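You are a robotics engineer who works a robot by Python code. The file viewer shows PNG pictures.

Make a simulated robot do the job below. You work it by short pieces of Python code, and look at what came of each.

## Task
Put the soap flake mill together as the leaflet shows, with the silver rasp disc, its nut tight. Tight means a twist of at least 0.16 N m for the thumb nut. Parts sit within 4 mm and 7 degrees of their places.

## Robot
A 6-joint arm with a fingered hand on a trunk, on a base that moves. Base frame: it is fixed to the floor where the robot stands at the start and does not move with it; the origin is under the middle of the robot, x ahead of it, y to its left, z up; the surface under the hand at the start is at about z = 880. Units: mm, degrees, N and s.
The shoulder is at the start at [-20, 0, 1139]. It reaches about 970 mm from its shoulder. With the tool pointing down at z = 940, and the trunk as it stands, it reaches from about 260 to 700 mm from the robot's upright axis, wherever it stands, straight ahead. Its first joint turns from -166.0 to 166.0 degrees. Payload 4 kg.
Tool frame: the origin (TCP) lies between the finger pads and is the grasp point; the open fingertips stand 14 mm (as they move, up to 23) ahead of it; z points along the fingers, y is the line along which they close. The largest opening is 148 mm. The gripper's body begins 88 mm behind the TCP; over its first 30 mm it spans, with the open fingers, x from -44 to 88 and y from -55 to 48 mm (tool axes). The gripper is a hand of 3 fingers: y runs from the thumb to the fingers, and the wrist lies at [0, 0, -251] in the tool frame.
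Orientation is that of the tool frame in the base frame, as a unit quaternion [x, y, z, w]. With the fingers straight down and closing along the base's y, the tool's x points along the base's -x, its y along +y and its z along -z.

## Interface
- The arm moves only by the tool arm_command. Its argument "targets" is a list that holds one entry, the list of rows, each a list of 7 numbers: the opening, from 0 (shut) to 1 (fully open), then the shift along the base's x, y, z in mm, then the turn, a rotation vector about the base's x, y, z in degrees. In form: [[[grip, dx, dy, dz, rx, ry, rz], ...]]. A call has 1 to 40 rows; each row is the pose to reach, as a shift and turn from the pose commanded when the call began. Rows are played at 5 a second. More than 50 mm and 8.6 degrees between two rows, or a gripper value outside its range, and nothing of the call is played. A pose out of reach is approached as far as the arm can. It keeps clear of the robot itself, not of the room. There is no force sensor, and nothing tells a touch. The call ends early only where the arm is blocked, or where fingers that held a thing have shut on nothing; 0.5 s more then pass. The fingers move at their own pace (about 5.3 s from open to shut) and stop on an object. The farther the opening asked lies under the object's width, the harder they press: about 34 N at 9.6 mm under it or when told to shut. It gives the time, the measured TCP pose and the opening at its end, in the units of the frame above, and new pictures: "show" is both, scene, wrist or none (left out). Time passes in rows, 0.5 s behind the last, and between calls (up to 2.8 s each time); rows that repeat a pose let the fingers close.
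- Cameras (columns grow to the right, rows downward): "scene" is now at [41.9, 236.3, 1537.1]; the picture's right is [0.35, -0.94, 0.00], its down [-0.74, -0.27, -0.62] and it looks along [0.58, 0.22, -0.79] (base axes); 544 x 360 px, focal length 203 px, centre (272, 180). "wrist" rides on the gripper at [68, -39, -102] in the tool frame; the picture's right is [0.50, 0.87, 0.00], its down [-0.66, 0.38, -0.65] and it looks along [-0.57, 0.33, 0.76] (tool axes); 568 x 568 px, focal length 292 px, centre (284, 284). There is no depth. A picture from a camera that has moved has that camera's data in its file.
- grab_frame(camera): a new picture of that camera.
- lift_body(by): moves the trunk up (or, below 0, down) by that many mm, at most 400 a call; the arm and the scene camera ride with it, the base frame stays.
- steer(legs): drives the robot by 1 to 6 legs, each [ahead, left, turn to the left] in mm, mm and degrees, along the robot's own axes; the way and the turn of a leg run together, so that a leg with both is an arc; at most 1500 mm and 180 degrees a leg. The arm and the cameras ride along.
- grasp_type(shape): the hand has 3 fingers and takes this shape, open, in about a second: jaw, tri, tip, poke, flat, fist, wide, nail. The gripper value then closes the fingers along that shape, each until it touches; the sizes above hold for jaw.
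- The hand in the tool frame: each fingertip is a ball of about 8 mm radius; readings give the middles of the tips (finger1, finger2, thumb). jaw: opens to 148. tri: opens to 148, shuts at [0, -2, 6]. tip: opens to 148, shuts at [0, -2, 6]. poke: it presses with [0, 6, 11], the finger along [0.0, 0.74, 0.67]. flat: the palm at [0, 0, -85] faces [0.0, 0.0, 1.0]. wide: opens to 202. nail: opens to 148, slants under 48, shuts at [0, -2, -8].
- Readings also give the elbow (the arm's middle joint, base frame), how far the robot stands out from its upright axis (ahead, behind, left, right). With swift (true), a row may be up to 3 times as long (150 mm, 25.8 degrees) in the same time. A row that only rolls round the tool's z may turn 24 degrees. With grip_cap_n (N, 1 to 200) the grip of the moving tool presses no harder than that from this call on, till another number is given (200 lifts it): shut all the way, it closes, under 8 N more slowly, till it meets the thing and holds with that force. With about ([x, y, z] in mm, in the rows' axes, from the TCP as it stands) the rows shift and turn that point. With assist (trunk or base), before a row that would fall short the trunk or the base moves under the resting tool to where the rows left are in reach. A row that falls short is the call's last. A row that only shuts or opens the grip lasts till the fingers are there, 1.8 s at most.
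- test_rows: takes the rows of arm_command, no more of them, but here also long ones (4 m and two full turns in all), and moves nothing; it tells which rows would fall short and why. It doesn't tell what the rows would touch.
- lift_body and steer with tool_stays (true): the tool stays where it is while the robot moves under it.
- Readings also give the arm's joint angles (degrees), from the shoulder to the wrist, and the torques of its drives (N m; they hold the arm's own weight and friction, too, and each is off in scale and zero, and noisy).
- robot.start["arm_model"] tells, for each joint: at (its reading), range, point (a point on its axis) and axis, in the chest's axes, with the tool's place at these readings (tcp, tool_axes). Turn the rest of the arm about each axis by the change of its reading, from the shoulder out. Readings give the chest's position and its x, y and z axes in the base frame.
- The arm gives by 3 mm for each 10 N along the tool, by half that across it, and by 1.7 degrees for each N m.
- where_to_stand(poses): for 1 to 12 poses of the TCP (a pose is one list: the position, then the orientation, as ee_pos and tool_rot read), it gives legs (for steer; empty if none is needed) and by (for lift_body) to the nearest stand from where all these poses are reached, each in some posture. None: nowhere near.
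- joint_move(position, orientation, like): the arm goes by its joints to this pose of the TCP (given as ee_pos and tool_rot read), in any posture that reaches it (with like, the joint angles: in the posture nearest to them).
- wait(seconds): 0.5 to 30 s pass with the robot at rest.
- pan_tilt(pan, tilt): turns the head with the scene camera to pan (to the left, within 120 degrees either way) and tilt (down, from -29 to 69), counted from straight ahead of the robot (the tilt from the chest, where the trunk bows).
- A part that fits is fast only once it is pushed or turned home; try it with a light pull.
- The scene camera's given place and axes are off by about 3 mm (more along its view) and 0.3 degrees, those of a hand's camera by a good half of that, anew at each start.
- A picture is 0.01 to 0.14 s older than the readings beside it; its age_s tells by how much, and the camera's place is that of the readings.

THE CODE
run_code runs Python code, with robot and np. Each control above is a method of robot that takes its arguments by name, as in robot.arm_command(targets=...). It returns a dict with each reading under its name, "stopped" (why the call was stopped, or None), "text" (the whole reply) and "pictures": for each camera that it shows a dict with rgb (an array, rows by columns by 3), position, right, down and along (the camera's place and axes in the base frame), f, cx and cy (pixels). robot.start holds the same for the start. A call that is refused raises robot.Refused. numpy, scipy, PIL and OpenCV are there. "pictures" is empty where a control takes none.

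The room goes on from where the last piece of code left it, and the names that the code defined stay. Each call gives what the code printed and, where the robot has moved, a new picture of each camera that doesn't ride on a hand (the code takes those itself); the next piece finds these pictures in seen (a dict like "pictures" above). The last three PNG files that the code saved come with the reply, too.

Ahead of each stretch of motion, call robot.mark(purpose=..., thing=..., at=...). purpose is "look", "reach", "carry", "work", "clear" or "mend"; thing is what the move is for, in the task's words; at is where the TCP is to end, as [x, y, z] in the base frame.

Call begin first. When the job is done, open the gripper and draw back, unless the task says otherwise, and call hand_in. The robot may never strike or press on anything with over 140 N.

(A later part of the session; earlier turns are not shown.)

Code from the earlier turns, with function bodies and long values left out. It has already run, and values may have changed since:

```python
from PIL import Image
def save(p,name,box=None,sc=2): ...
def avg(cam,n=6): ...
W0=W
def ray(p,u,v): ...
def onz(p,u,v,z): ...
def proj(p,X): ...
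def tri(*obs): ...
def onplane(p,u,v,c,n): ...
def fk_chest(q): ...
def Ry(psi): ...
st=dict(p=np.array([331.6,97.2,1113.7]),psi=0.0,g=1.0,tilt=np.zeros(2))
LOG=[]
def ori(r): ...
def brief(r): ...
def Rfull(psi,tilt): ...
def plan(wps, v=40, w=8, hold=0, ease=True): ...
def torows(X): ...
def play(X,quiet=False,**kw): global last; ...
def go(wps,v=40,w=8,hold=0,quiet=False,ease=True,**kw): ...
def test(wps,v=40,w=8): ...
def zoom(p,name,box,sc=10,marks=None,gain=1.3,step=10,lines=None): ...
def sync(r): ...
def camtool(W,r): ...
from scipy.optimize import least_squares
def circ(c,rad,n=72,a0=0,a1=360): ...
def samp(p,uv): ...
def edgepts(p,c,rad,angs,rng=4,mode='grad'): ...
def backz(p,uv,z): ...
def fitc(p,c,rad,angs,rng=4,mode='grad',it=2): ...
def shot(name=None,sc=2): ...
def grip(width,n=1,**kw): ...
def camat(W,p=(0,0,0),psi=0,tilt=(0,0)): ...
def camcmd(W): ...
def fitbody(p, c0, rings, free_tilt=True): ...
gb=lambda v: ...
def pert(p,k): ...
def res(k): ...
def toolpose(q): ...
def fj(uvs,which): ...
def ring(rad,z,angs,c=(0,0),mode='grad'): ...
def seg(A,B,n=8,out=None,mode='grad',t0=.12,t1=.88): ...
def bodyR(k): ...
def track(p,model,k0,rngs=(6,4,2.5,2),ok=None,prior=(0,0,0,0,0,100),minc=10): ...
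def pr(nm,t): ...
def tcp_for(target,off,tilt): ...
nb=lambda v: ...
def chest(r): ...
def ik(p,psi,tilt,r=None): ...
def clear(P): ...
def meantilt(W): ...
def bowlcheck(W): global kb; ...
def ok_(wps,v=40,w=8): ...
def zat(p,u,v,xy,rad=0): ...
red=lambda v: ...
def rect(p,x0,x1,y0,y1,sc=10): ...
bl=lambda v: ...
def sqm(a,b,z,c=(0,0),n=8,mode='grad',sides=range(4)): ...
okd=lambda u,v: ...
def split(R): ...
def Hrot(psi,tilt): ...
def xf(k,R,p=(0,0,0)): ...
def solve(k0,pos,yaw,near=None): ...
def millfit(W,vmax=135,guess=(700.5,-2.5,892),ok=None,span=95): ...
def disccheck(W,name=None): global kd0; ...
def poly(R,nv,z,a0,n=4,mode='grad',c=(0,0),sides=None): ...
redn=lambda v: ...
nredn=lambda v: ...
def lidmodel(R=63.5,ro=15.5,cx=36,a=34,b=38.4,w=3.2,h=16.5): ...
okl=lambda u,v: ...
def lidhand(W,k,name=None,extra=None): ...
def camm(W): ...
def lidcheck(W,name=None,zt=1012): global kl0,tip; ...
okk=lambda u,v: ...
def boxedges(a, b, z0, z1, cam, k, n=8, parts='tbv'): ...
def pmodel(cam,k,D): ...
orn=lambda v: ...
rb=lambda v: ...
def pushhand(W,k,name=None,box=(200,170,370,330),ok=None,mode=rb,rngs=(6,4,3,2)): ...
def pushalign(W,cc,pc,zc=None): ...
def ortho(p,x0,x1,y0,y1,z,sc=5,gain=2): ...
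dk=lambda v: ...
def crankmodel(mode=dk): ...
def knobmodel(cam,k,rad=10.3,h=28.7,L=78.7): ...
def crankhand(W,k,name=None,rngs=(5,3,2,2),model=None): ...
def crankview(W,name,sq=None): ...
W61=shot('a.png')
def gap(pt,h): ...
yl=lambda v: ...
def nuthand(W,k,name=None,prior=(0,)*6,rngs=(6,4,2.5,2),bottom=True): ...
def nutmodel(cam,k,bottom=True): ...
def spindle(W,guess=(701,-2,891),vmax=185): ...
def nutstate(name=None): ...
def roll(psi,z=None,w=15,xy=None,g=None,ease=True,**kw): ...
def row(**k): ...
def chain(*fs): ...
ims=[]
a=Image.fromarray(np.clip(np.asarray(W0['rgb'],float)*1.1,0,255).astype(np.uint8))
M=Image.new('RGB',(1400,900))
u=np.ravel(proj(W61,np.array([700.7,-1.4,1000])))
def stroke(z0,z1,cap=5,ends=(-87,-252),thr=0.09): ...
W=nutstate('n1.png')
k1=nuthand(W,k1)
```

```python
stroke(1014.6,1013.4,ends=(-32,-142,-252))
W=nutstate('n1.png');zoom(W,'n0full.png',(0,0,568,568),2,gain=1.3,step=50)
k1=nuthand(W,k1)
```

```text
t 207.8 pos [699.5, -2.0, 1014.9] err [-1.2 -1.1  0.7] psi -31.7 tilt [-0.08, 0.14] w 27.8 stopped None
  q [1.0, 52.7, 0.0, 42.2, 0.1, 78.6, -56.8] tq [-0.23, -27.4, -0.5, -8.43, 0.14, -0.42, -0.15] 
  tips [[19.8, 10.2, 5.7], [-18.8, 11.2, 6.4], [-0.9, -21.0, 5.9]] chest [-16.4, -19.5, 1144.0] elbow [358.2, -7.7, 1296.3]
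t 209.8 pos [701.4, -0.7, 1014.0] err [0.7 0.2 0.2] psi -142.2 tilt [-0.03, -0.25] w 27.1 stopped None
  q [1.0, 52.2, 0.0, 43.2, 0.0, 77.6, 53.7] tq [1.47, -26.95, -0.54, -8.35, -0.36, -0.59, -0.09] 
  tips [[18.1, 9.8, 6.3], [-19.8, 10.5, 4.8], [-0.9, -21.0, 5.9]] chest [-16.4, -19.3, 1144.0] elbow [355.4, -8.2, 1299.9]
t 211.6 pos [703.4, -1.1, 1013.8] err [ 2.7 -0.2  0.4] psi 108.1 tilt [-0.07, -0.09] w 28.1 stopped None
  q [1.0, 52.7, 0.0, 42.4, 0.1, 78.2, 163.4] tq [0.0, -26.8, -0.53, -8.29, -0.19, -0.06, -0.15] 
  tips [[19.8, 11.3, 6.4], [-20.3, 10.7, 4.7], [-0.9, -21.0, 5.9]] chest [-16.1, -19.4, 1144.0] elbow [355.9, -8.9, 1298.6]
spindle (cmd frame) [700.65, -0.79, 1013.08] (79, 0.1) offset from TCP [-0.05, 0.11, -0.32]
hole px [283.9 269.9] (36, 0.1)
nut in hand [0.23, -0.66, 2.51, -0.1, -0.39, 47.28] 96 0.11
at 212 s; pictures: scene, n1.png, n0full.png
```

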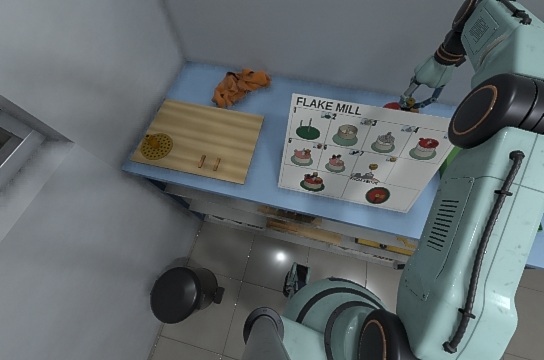

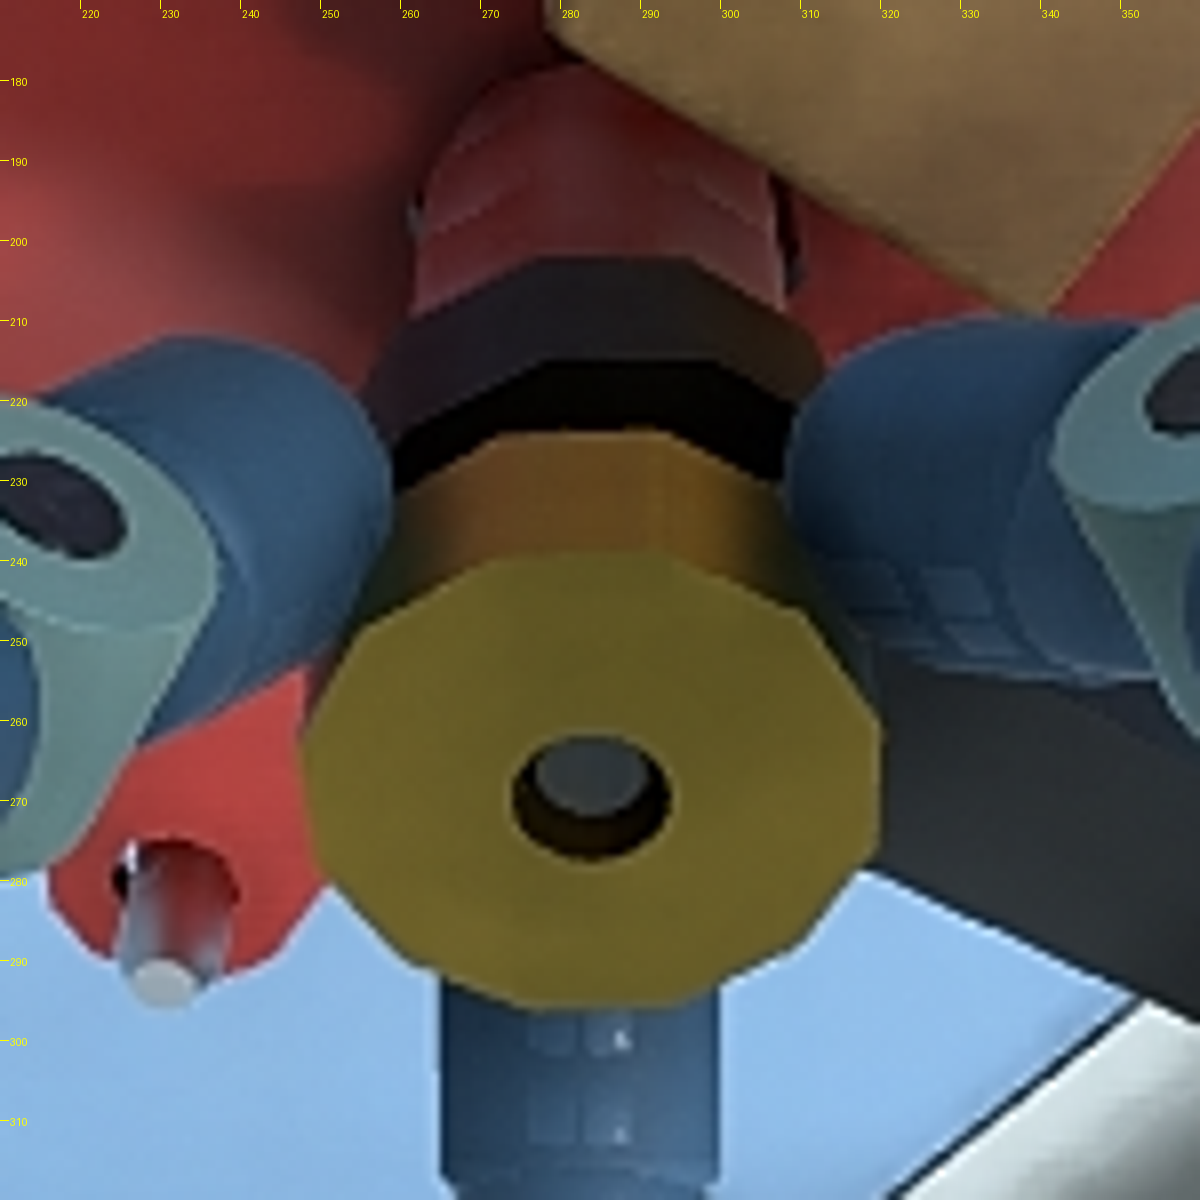

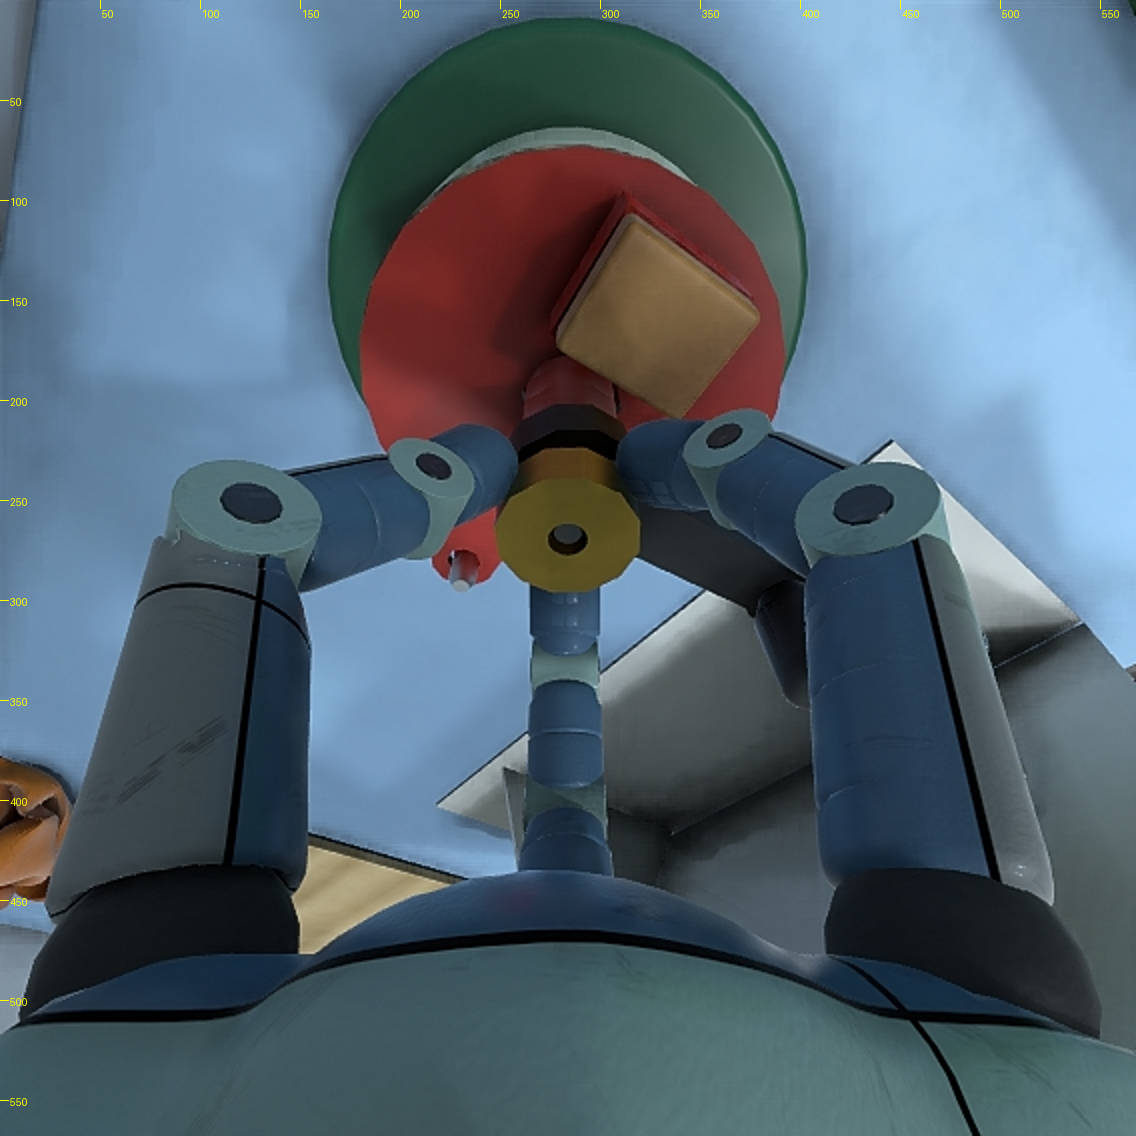

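```python
stroke(1013.6,1012.5,ends=(-32,-142,-252))
W=nutstate('n1.png');zoom(W,'n0full.png',(0,0,568,568),2,gain=1.3,step=50)
k1=nuthand(W,k1)
```

```text
t 218.8 pos [700.2, -0.7, 1014.1] err [-0.5  0.2  0.9] psi -31.9 tilt [-0.08, 0.14] w 28.0 stopped None
  q [1.0, 52.5, 0.0, 42.8, 0.2, 78.2, -56.6] tq [-0.45, -28.92, -0.46, -9.12, 0.13, -0.41, -0.04] 
  tips [[17.8, 8.9, 5.9], [-18.7, 12.3, 5.3], [-0.9, -21.0, 5.9]] chest [-16.0, -19.5, 1144.0] elbow [357.9, -9.9, 1303.1]
t 220.8 pos [701.4, 0.1, 1014.2] err [0.7 1.  1.3] psi -142.1 tilt [-0.07, -0.15] w 28.6 stopped None
  q [1.0, 52.6, 0.0, 42.4, 0.1, 78.2, 53.5] tq [1.57, -27.08, -0.38, -8.41, -0.41, -0.34, -0.01] 
  tips [[17.7, 11.0, 5.5], [-19.0, 9.3, 4.4], [-0.2, -21.6, 5.9]] chest [-16.4, -19.2, 1144.0] elbow [354.3, -12.4, 1293.7]
torque rose
spindle (cmd frame) [699.39, -0.16, 1012.0] (71, 0.18) offset from TCP [-1.31, 0.74, -0.86]
hole px [281.2 268.6] (36, 0.1)
nut in hand [0.4, -1.94, 2.37, -0.33, -0.14, 38.5] 101 0.1
at 221 s; pictures: scene, n1.png, n0full.png
```

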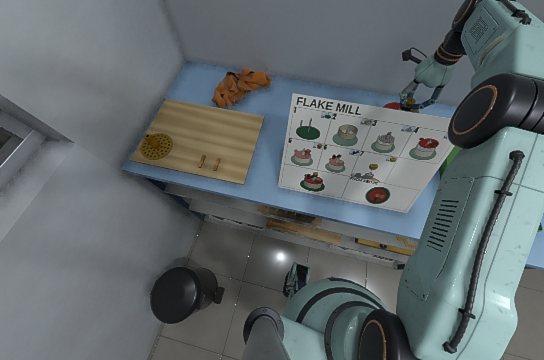

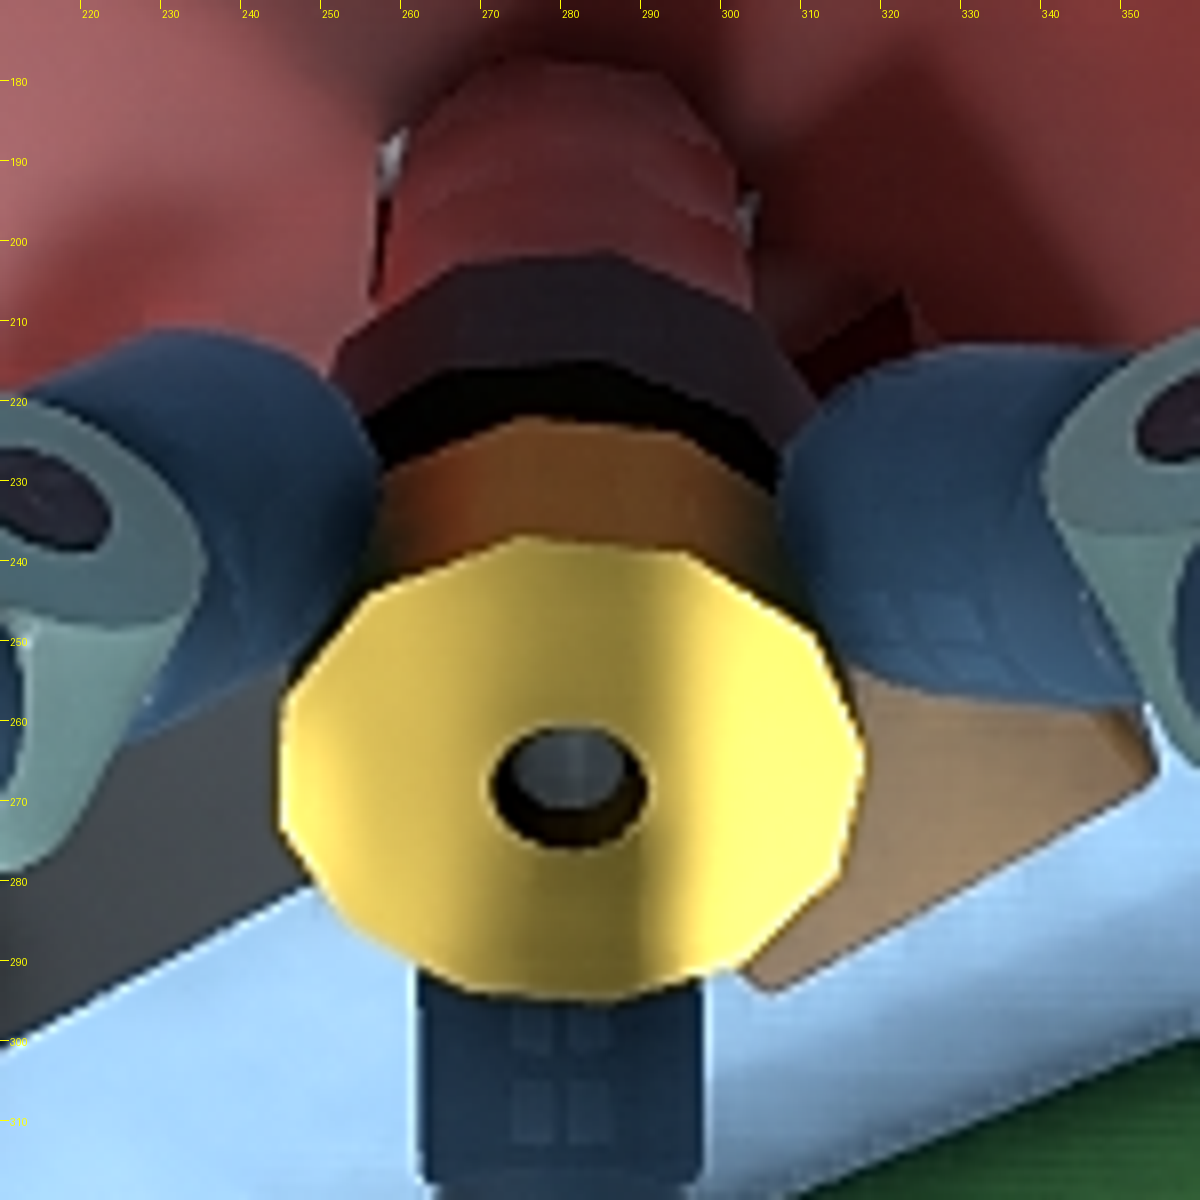

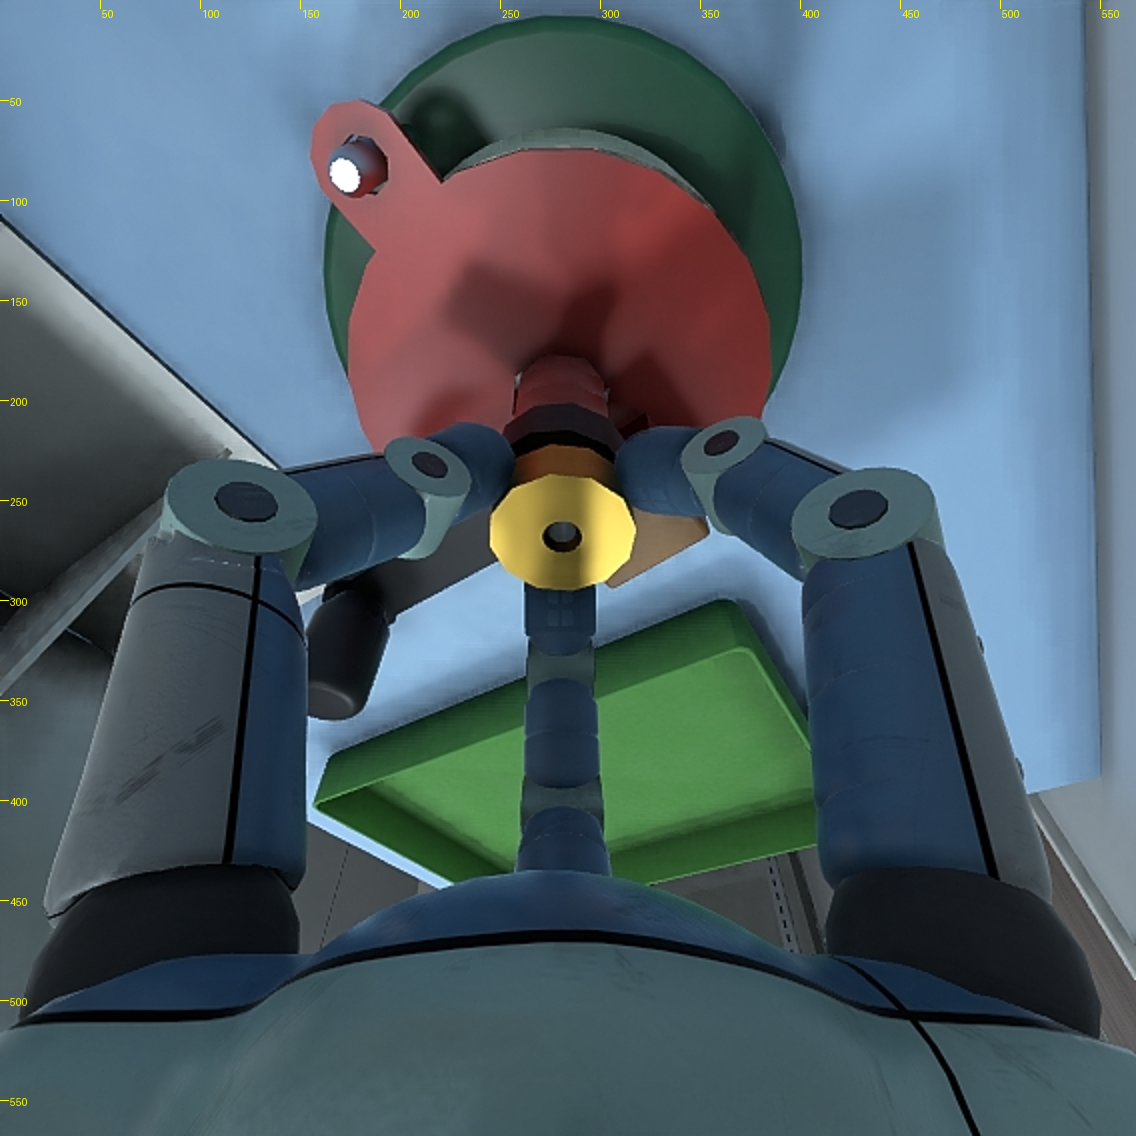

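```python
r=robot.grab_frame(camera='wrist');print({k:v for k,v in r.items() if k!='pictures'})
free=[l[1]['joint torques'][6] for l in LOG if 'joint torques' in l[1] and 158<l[1]['time_s']<212];print(np.mean(free),np.std(free),len(free))
Wseat=W;kseat=k1.copy()
def postaz(W,uv):
    p=camat(W,W['cmd']['p'],W['cmd']['psi']);return np.ravel(onz(p,*uv,972)) 
```

```text
{'stopped': None, 'text': 'taken', 'taken': ''}
-0.13227272727272726 0.031032507615815063 22
at 221 s; pictures: none, as the robot has not moved
```

```python
robot.mark(purpose='work',thing='thumb nut',at=[700.4,-0.7,1012.8])
X=chain(lambda:row(g=0),lambda:row(g=0),lambda:roll(-154,1012.8,w=4,xy=(700.4,-0.7)))
r=play(X,grip_cap_n=15)
W=nutstate('n1.png');zoom(W,'n0full.png',(0,0,568,568),2,gain=1.3,step=50)
k1=nuthand(W,k1);print('twist',r['joint torques'][6]+0.13,'nut abs',k1[5]+st['psi'],'was',kseat[5]-142)
```

```text
t 222.2 pos [701.0, -0.1, 1014.0] err [0.6 0.6 1.2] psi -153.7 tilt [0.11, 0.03] w 28.4 stopped None
  q [1.0, 52.7, 0.0, 42.2, 0.2, 78.4, 65.1] tq [-0.72, -28.86, -0.44, -9.63, 0.27, -0.91, 0.05] 
  tips [[18.8, 7.2, 4.5], [-17.2, 11.8, 4.9], [-0.7, -21.2, 4.8]] chest [-16.4, -19.6, 1143.9] elbow [355.3, -12.4, 1296.1]
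spindle (cmd frame) [699.76, 0.2, 1012.32] (73, 0.18) offset from TCP [-0.64, 0.9, -0.48]
hole px [281.7 268.2] (29, 0.1)
nut in hand [-0.05, -1.89, 2.51, 0.44, -0.19, 50.02] 93 0.14
twist 0.18 nut abs -103.9783895020188 was -103.50224227215924
at 222 s; pictures: scene, n1.png, n0full.png
```

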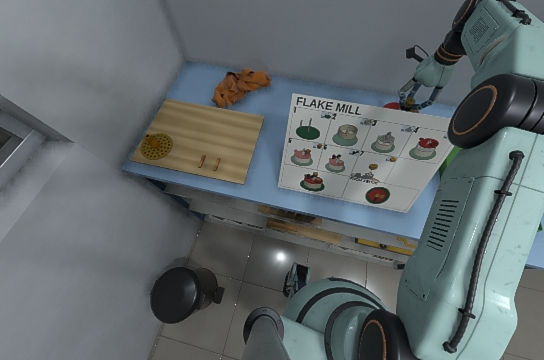

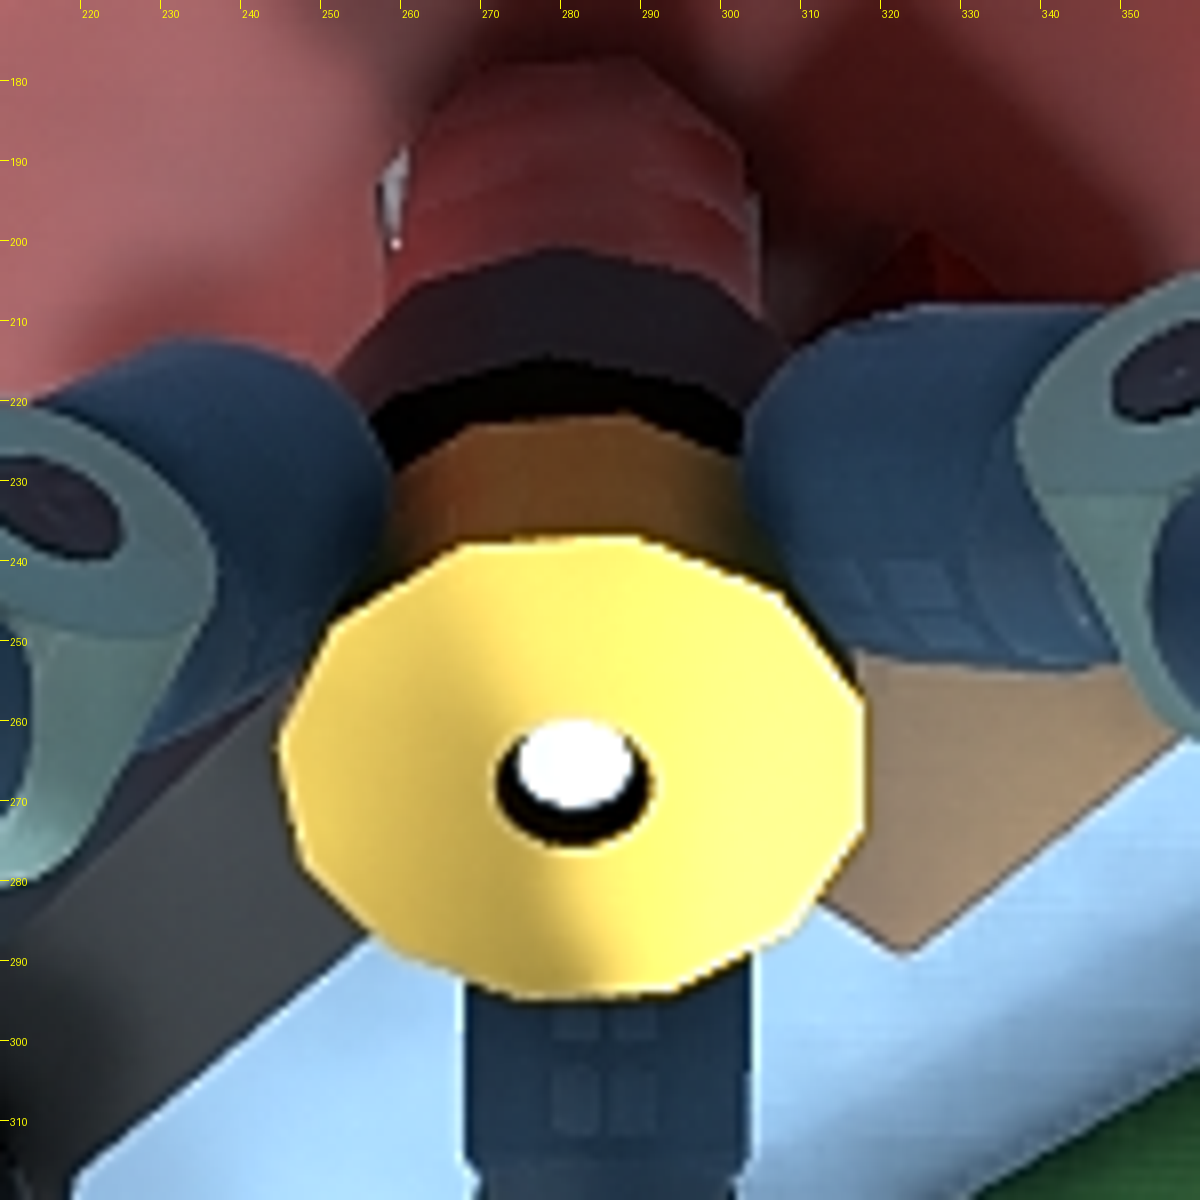

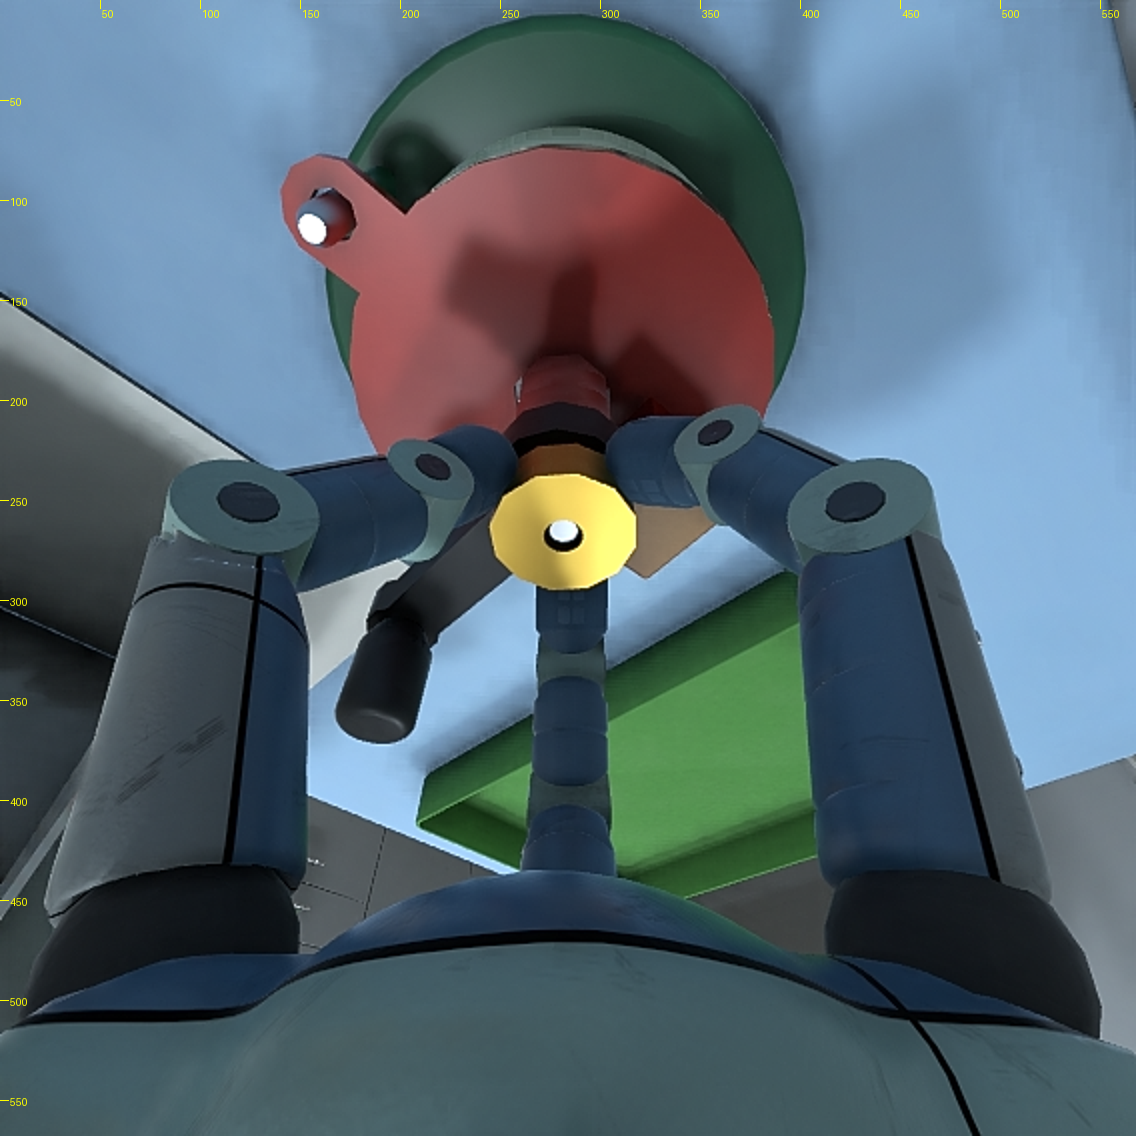

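```python
robot.mark(purpose='work',thing='thumb nut',at=[700.3,-0.6,1012.5])
r=play(roll(-168,1012.5,w=4,xy=(700.3,-0.6)),grip_cap_n=18)
W=nutstate('n1.png');zoom(W,'n0full.png',(0,0,568,568),2,gain=1.3,step=50)
k1=nuthand(W,k1+[0,0,0,0,0,5]);print('twist',r['joint torques'][6]+0.13,'nut abs',k1[5]+st['psi'],'was',kseat[5]-142)
```

```text
t 223.4 pos [700.0, -0.4, 1013.8] err [-0.3  0.2  1.3] psi -167.3 tilt [0.13, -0.1] w 27.9 stopped None
  q [1.0, 52.4, 0.0, 42.9, 0.3, 77.9, 78.7] tq [-0.03, -27.39, -0.49, -7.63, 0.19, -0.25, 0.14] 
  tips [[19.7, 8.5, 5.7], [-17.2, 11.8, 4.9], [-0.7, -21.2, 4.8]] chest [-16.2, -19.5, 1144.0] elbow [354.5, -7.5, 1295.4]
spindle (cmd frame) [700.18, 0.09, 1012.33] (69, 0.18) offset from TCP [-0.12, 0.69, -0.17]
hole px [282.5 268.2] (31, 0.06)
nut in hand [-0.29, -1.68, 2.63, 0.19, -0.56, 52.67] 95 0.11
twist 0.27 nut abs -115.32941323203062 was -103.50224227215924
at 223 s; pictures: scene, n1.png, n0full.png
```

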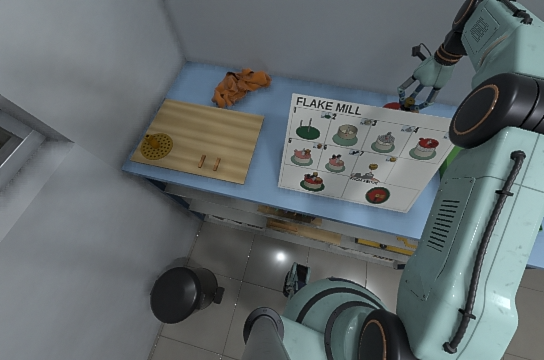

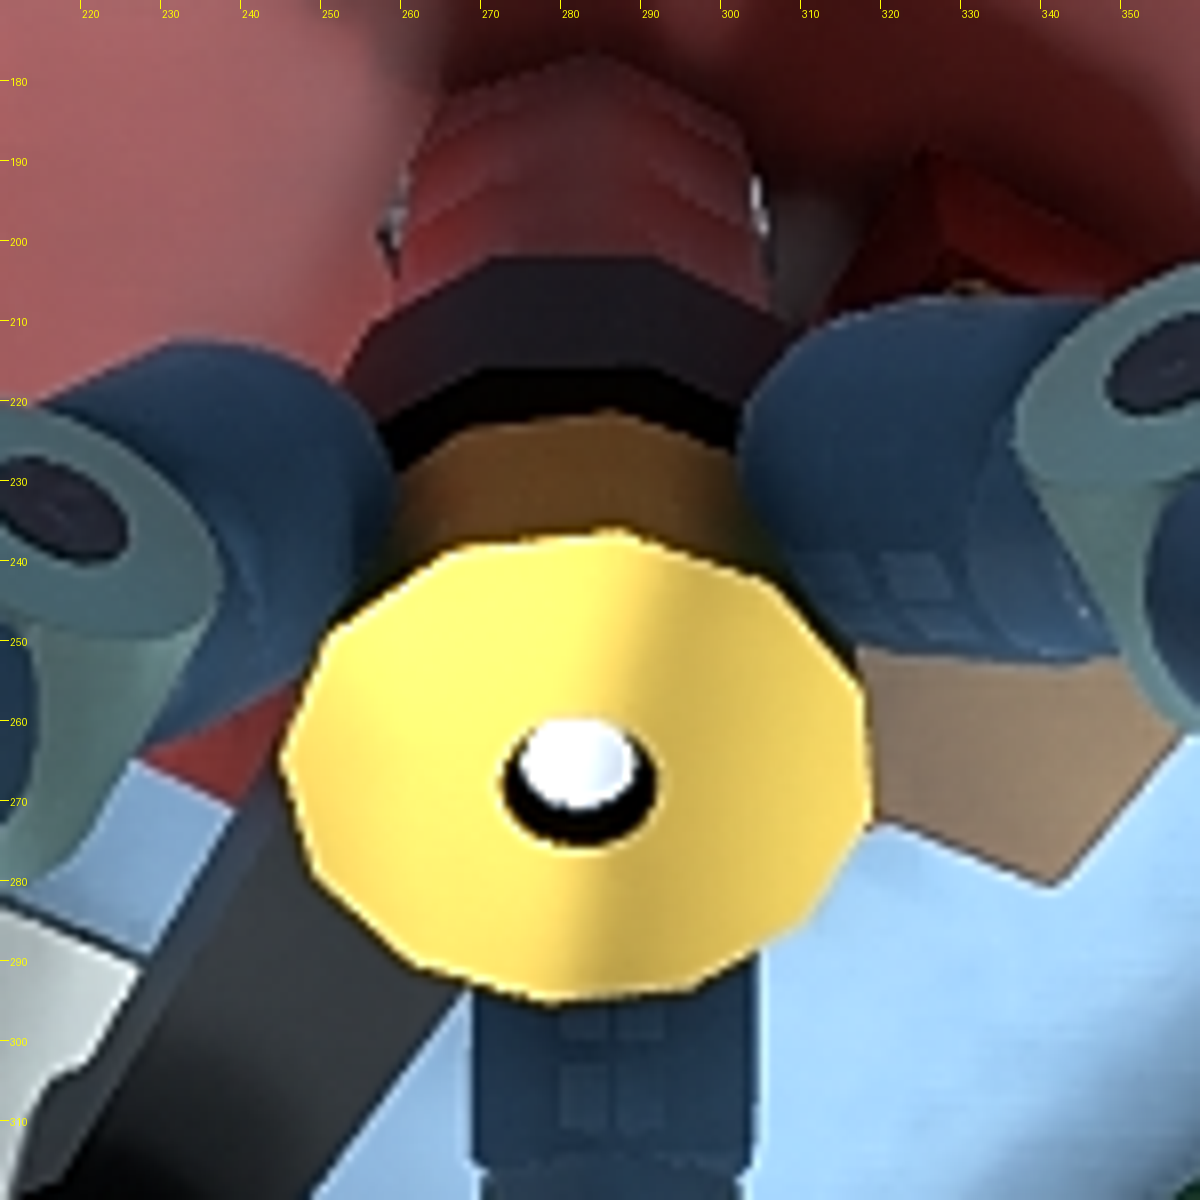

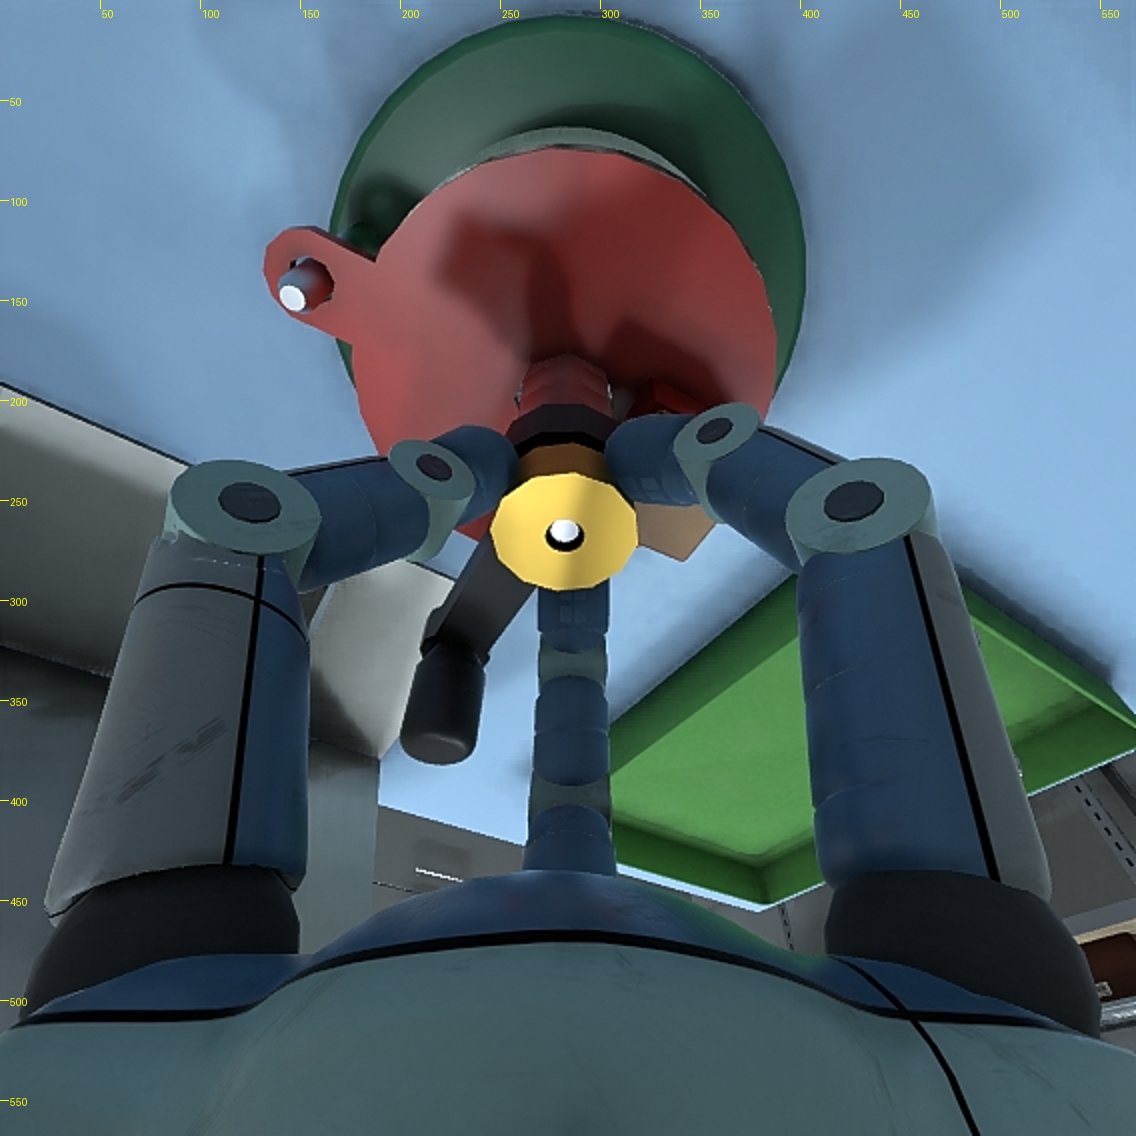

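```python
Wt=W
obs=[(-42,(700.6,-.95,1017.6),(414,135.5)),(-252,(700.7,-.9,1013.2),(230.5,293)),(-142.1,(700.7,-.9,1013.2),(172.3,87.5)),(-153.7,(700.4,-.7,1012.9),(156,114.3)),(-167.5,(700.3,-.6,1012.6),(146.3,149))]
def res(x):
    return np.concatenate([np.ravel(proj(camat(W,p,ps),x))-uv for ps,p,uv in obs])
f=least_squares(res,[680,60,985]);print(f.x.round(1),f.fun.round(1))
for ps,p,uv in obs:
    x=onz(camat(W,p,ps),*uv,f.x[2])-np.array(p);print(ps,round(np.degrees(np.arctan2(x[1],x[0])),1),round(np.hypot(*x[:2]),1))
for ps,p,uv in [(-42,(700.6,-.95,1017.6),(146,60)),(-142.1,(700.7,-.9,1013.2),(166.5,350)),(-153.7,(700.4,-.7,1012.9),(187.5,361.5)),(-167.5,(700.3,-.6,1012.6),(219,373))]:
    x=onz(camat(W,p,ps),*uv,1022)-np.array(p);print('knob',ps,round(np.degrees(np.arctan2(x[1],x[0]))%360,1),round(np.hypot(*x[:2]),1))
for wps in ([(700,-.6,1050,-168,60),(660,-20,1085,-180,80)],[(700,-.6,1050,-168,60),(660,-60,1090,-175,80)],[(700,-.6,1050,-168,60),(640,-10,1110,-190,80)]):
    try: ok_(wps);print('ok',wps)
    except Exception as e: print(e)
```

```text
[676.8  73.  957.9] [ 4.  -1.2  1.3  0.5  2.  -1.1  1.6  0.7  1.1  1.4]
-42 108.2 75.8
-252 107.2 77.7
-142.1 108.7 78.0
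-153.7 107.9 78.1
-167.5 107.4 77.8
knob -42 195.3 81.4
knob -142.1 195.7 78.9
knob -153.7 193.8 79.0
knob -167.5 193.9 78.7
ok [(700, -0.6, 1050, -168, 60), (660, -20, 1085, -180, 80)]
ok [(700, -0.6, 1050, -168, 60), (660, -60, 1090, -175, 80)]
ok [(700, -0.6, 1050, -168, 60), (640, -10, 1110, -190, 80)]
at 223 s; pictures: scene
```

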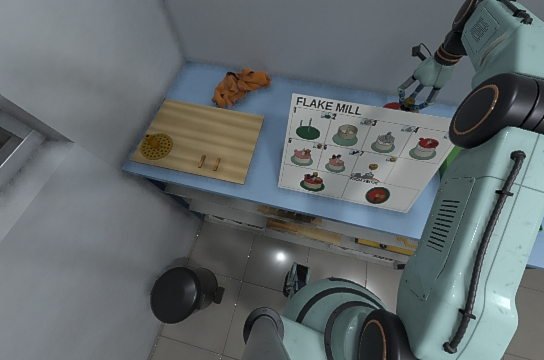

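```python
robot.mark(purpose='clear',thing='thumb nut',at=[645,-8,1125])
wps=[(699,-.6,1050,-168,64),(645,-8,1125,-168,80)]
ok_(wps)
X=chain(lambda:row(g=48),lambda:plan(wps,v=25,w=8))
r=play(X)
Wf=shot();zoom(Wf,'a.png',(0,0,568,568),2,gain=1.3,step=50)
u=np.ravel(proj(Wf,np.array([700.7,-1.4,980])));zoom(Wf,'b.png',(int(u[0])-110,max(0,int(u[1])-90),int(u[0])+110,max(0,int(u[1])-90)+200),5,gain=1.5,step=20)
Sf=avg('scene');zoom(Sf,'c.png',(0,0,544,360),2.5,gain=1.2,step=50)
```

```text
t 226.1 pos [643.6, -7.6, 1125.7] err [-1.4  0.4  0.7] psi -167.9 tilt [0.13, -0.1] w 78.9 stopped None
  q [1.6, 36.0, 0.0, 55.8, 0.3, 81.4, 78.6] tq [-0.48, -23.25, -0.57, -7.77, 0.09, -0.11, -0.1] 
  tips [[40.9, 24.5, 6.3], [-41.0, 23.8, 5.9], [-0.5, -47.4, 5.6]] chest [-16.4, -19.5, 1144.0] elbow [293.1, -14.5, 1391.5]
at 226 s; pictures: scene, a.png, b.png, c.png
```

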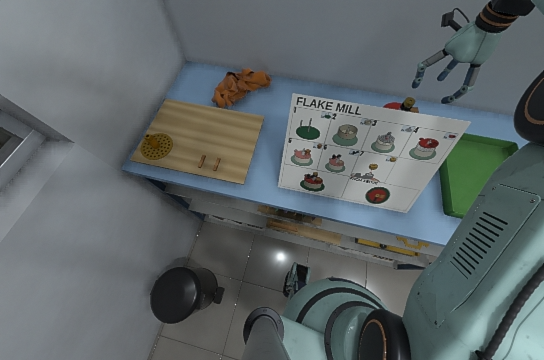

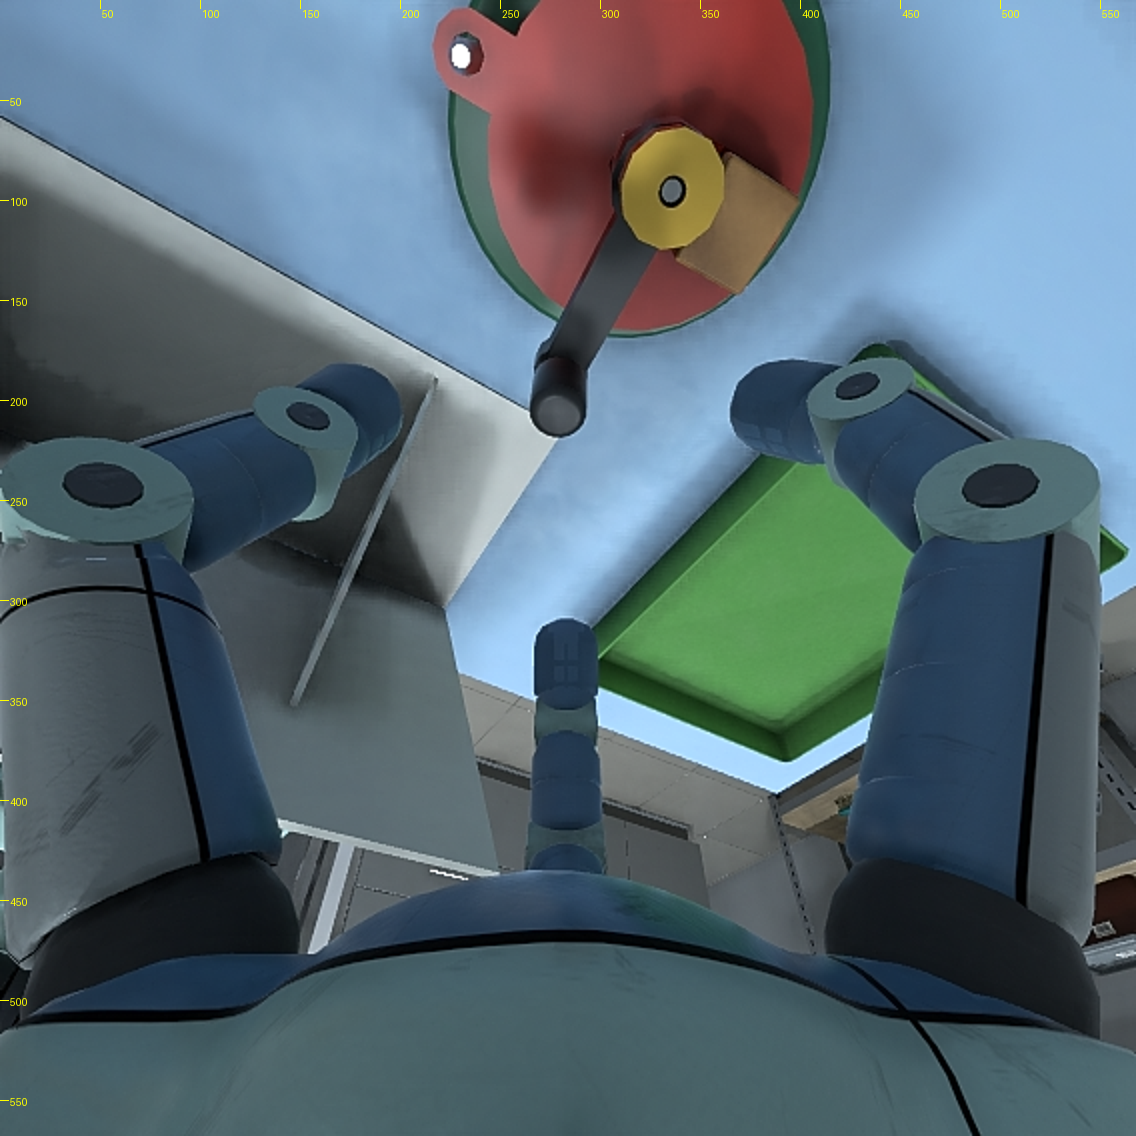

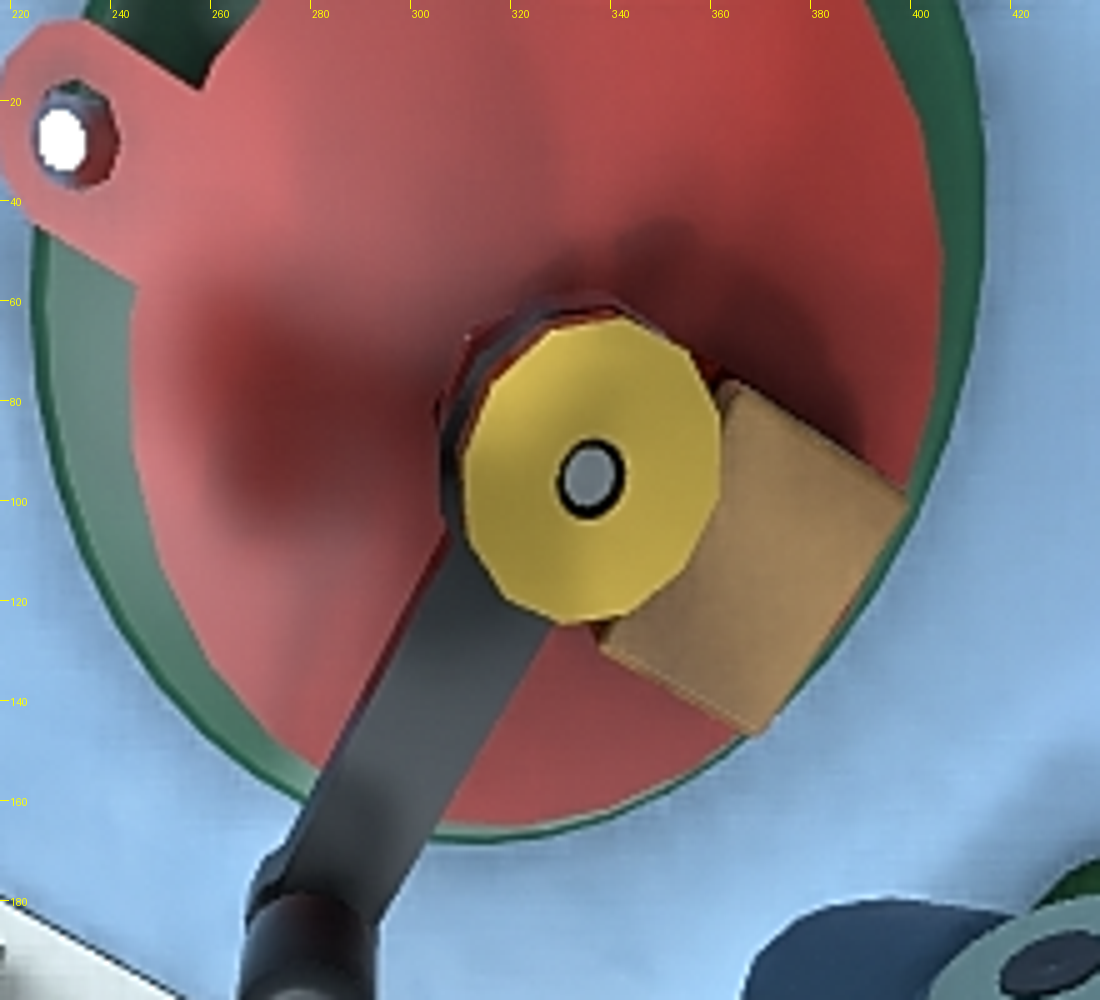

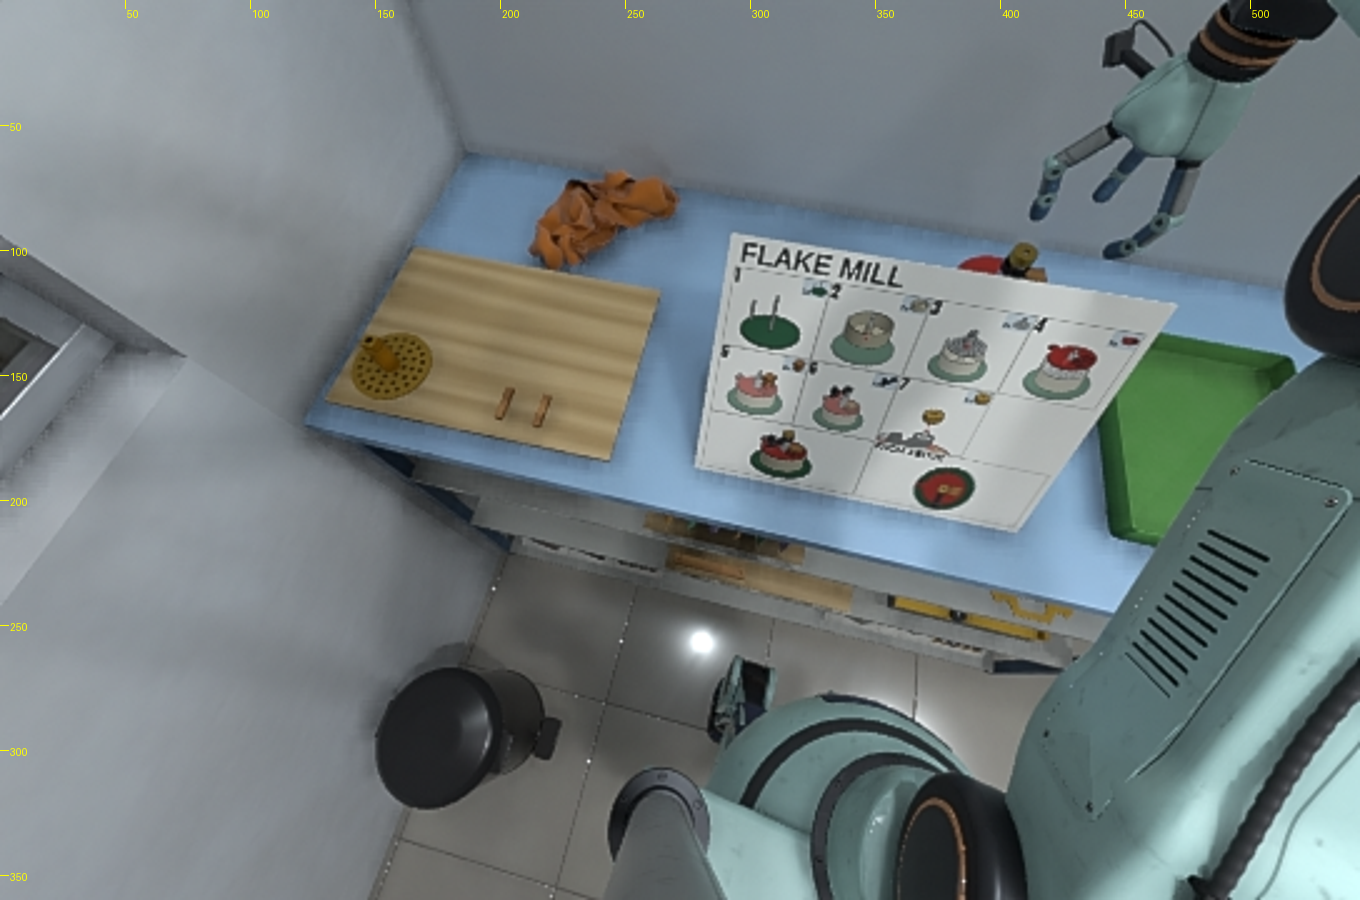

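```python
p=camat(Wf,Wf['cmd']['p'],Wf['cmd']['psi'],meantilt(Wf))
c=onz(p,336.1,95.7,1015);k=np.r_[c,0,0,-115.]
t=track(p,nutmodel(p,k,False),k,prior=(0,0,0,100,100,0),rngs=(4,2.5,2,1.5),minc=6);print(t[0].round(1),t[1:3])
for n,uv,z in (('post',(230.2,28),958),('knob',(279,206.5),1022),('pusher',(368.5,113),975)):
    x=onz(p,*uv,z)-t[0][:3];print(n,round(np.degrees(np.arctan2(x[1],x[0]))%360,1),round(np.hypot(*x[:2]),1))
zoom(Wf,'a.png',(290,50,380,140),10,marks=t[3],gain=1.3)
```

```text
[ 702.     1.3 1017.     0.    -0.  -114.2] (86, 0.11)
post 107.4 76.2
knob 195.0 78.7
pusher 284.3 36.2
at 226 s; pictures: a.png
```

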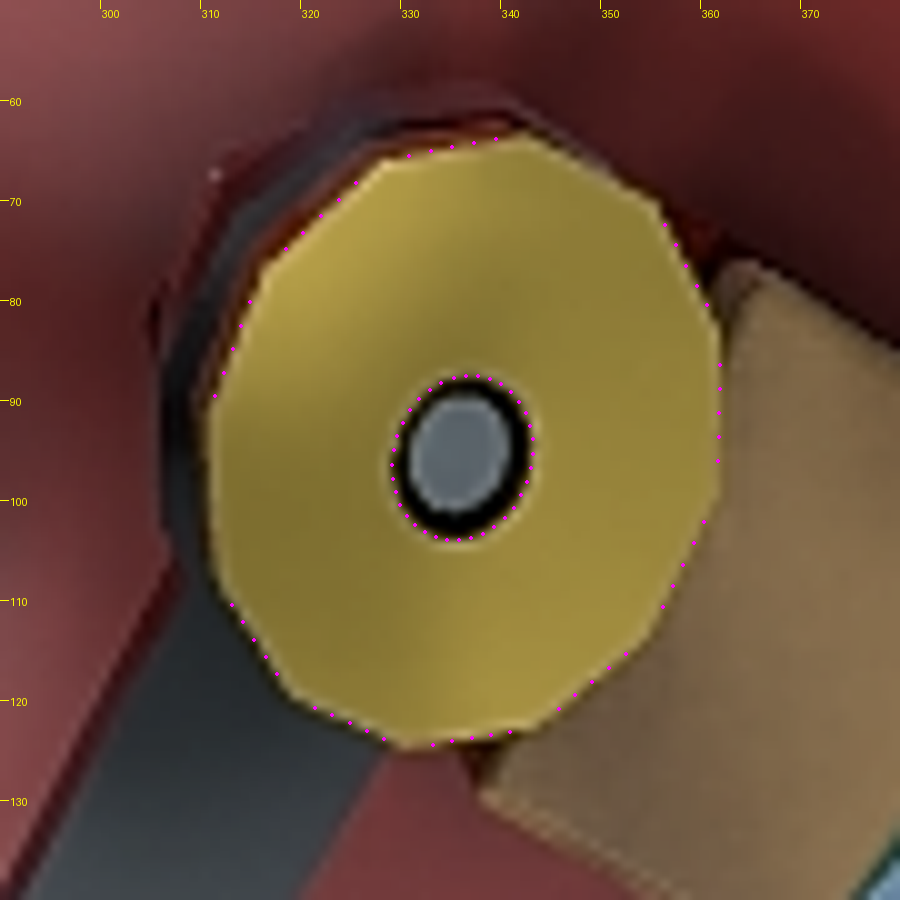

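Request:
hand_in()

```text
Handed in.
```

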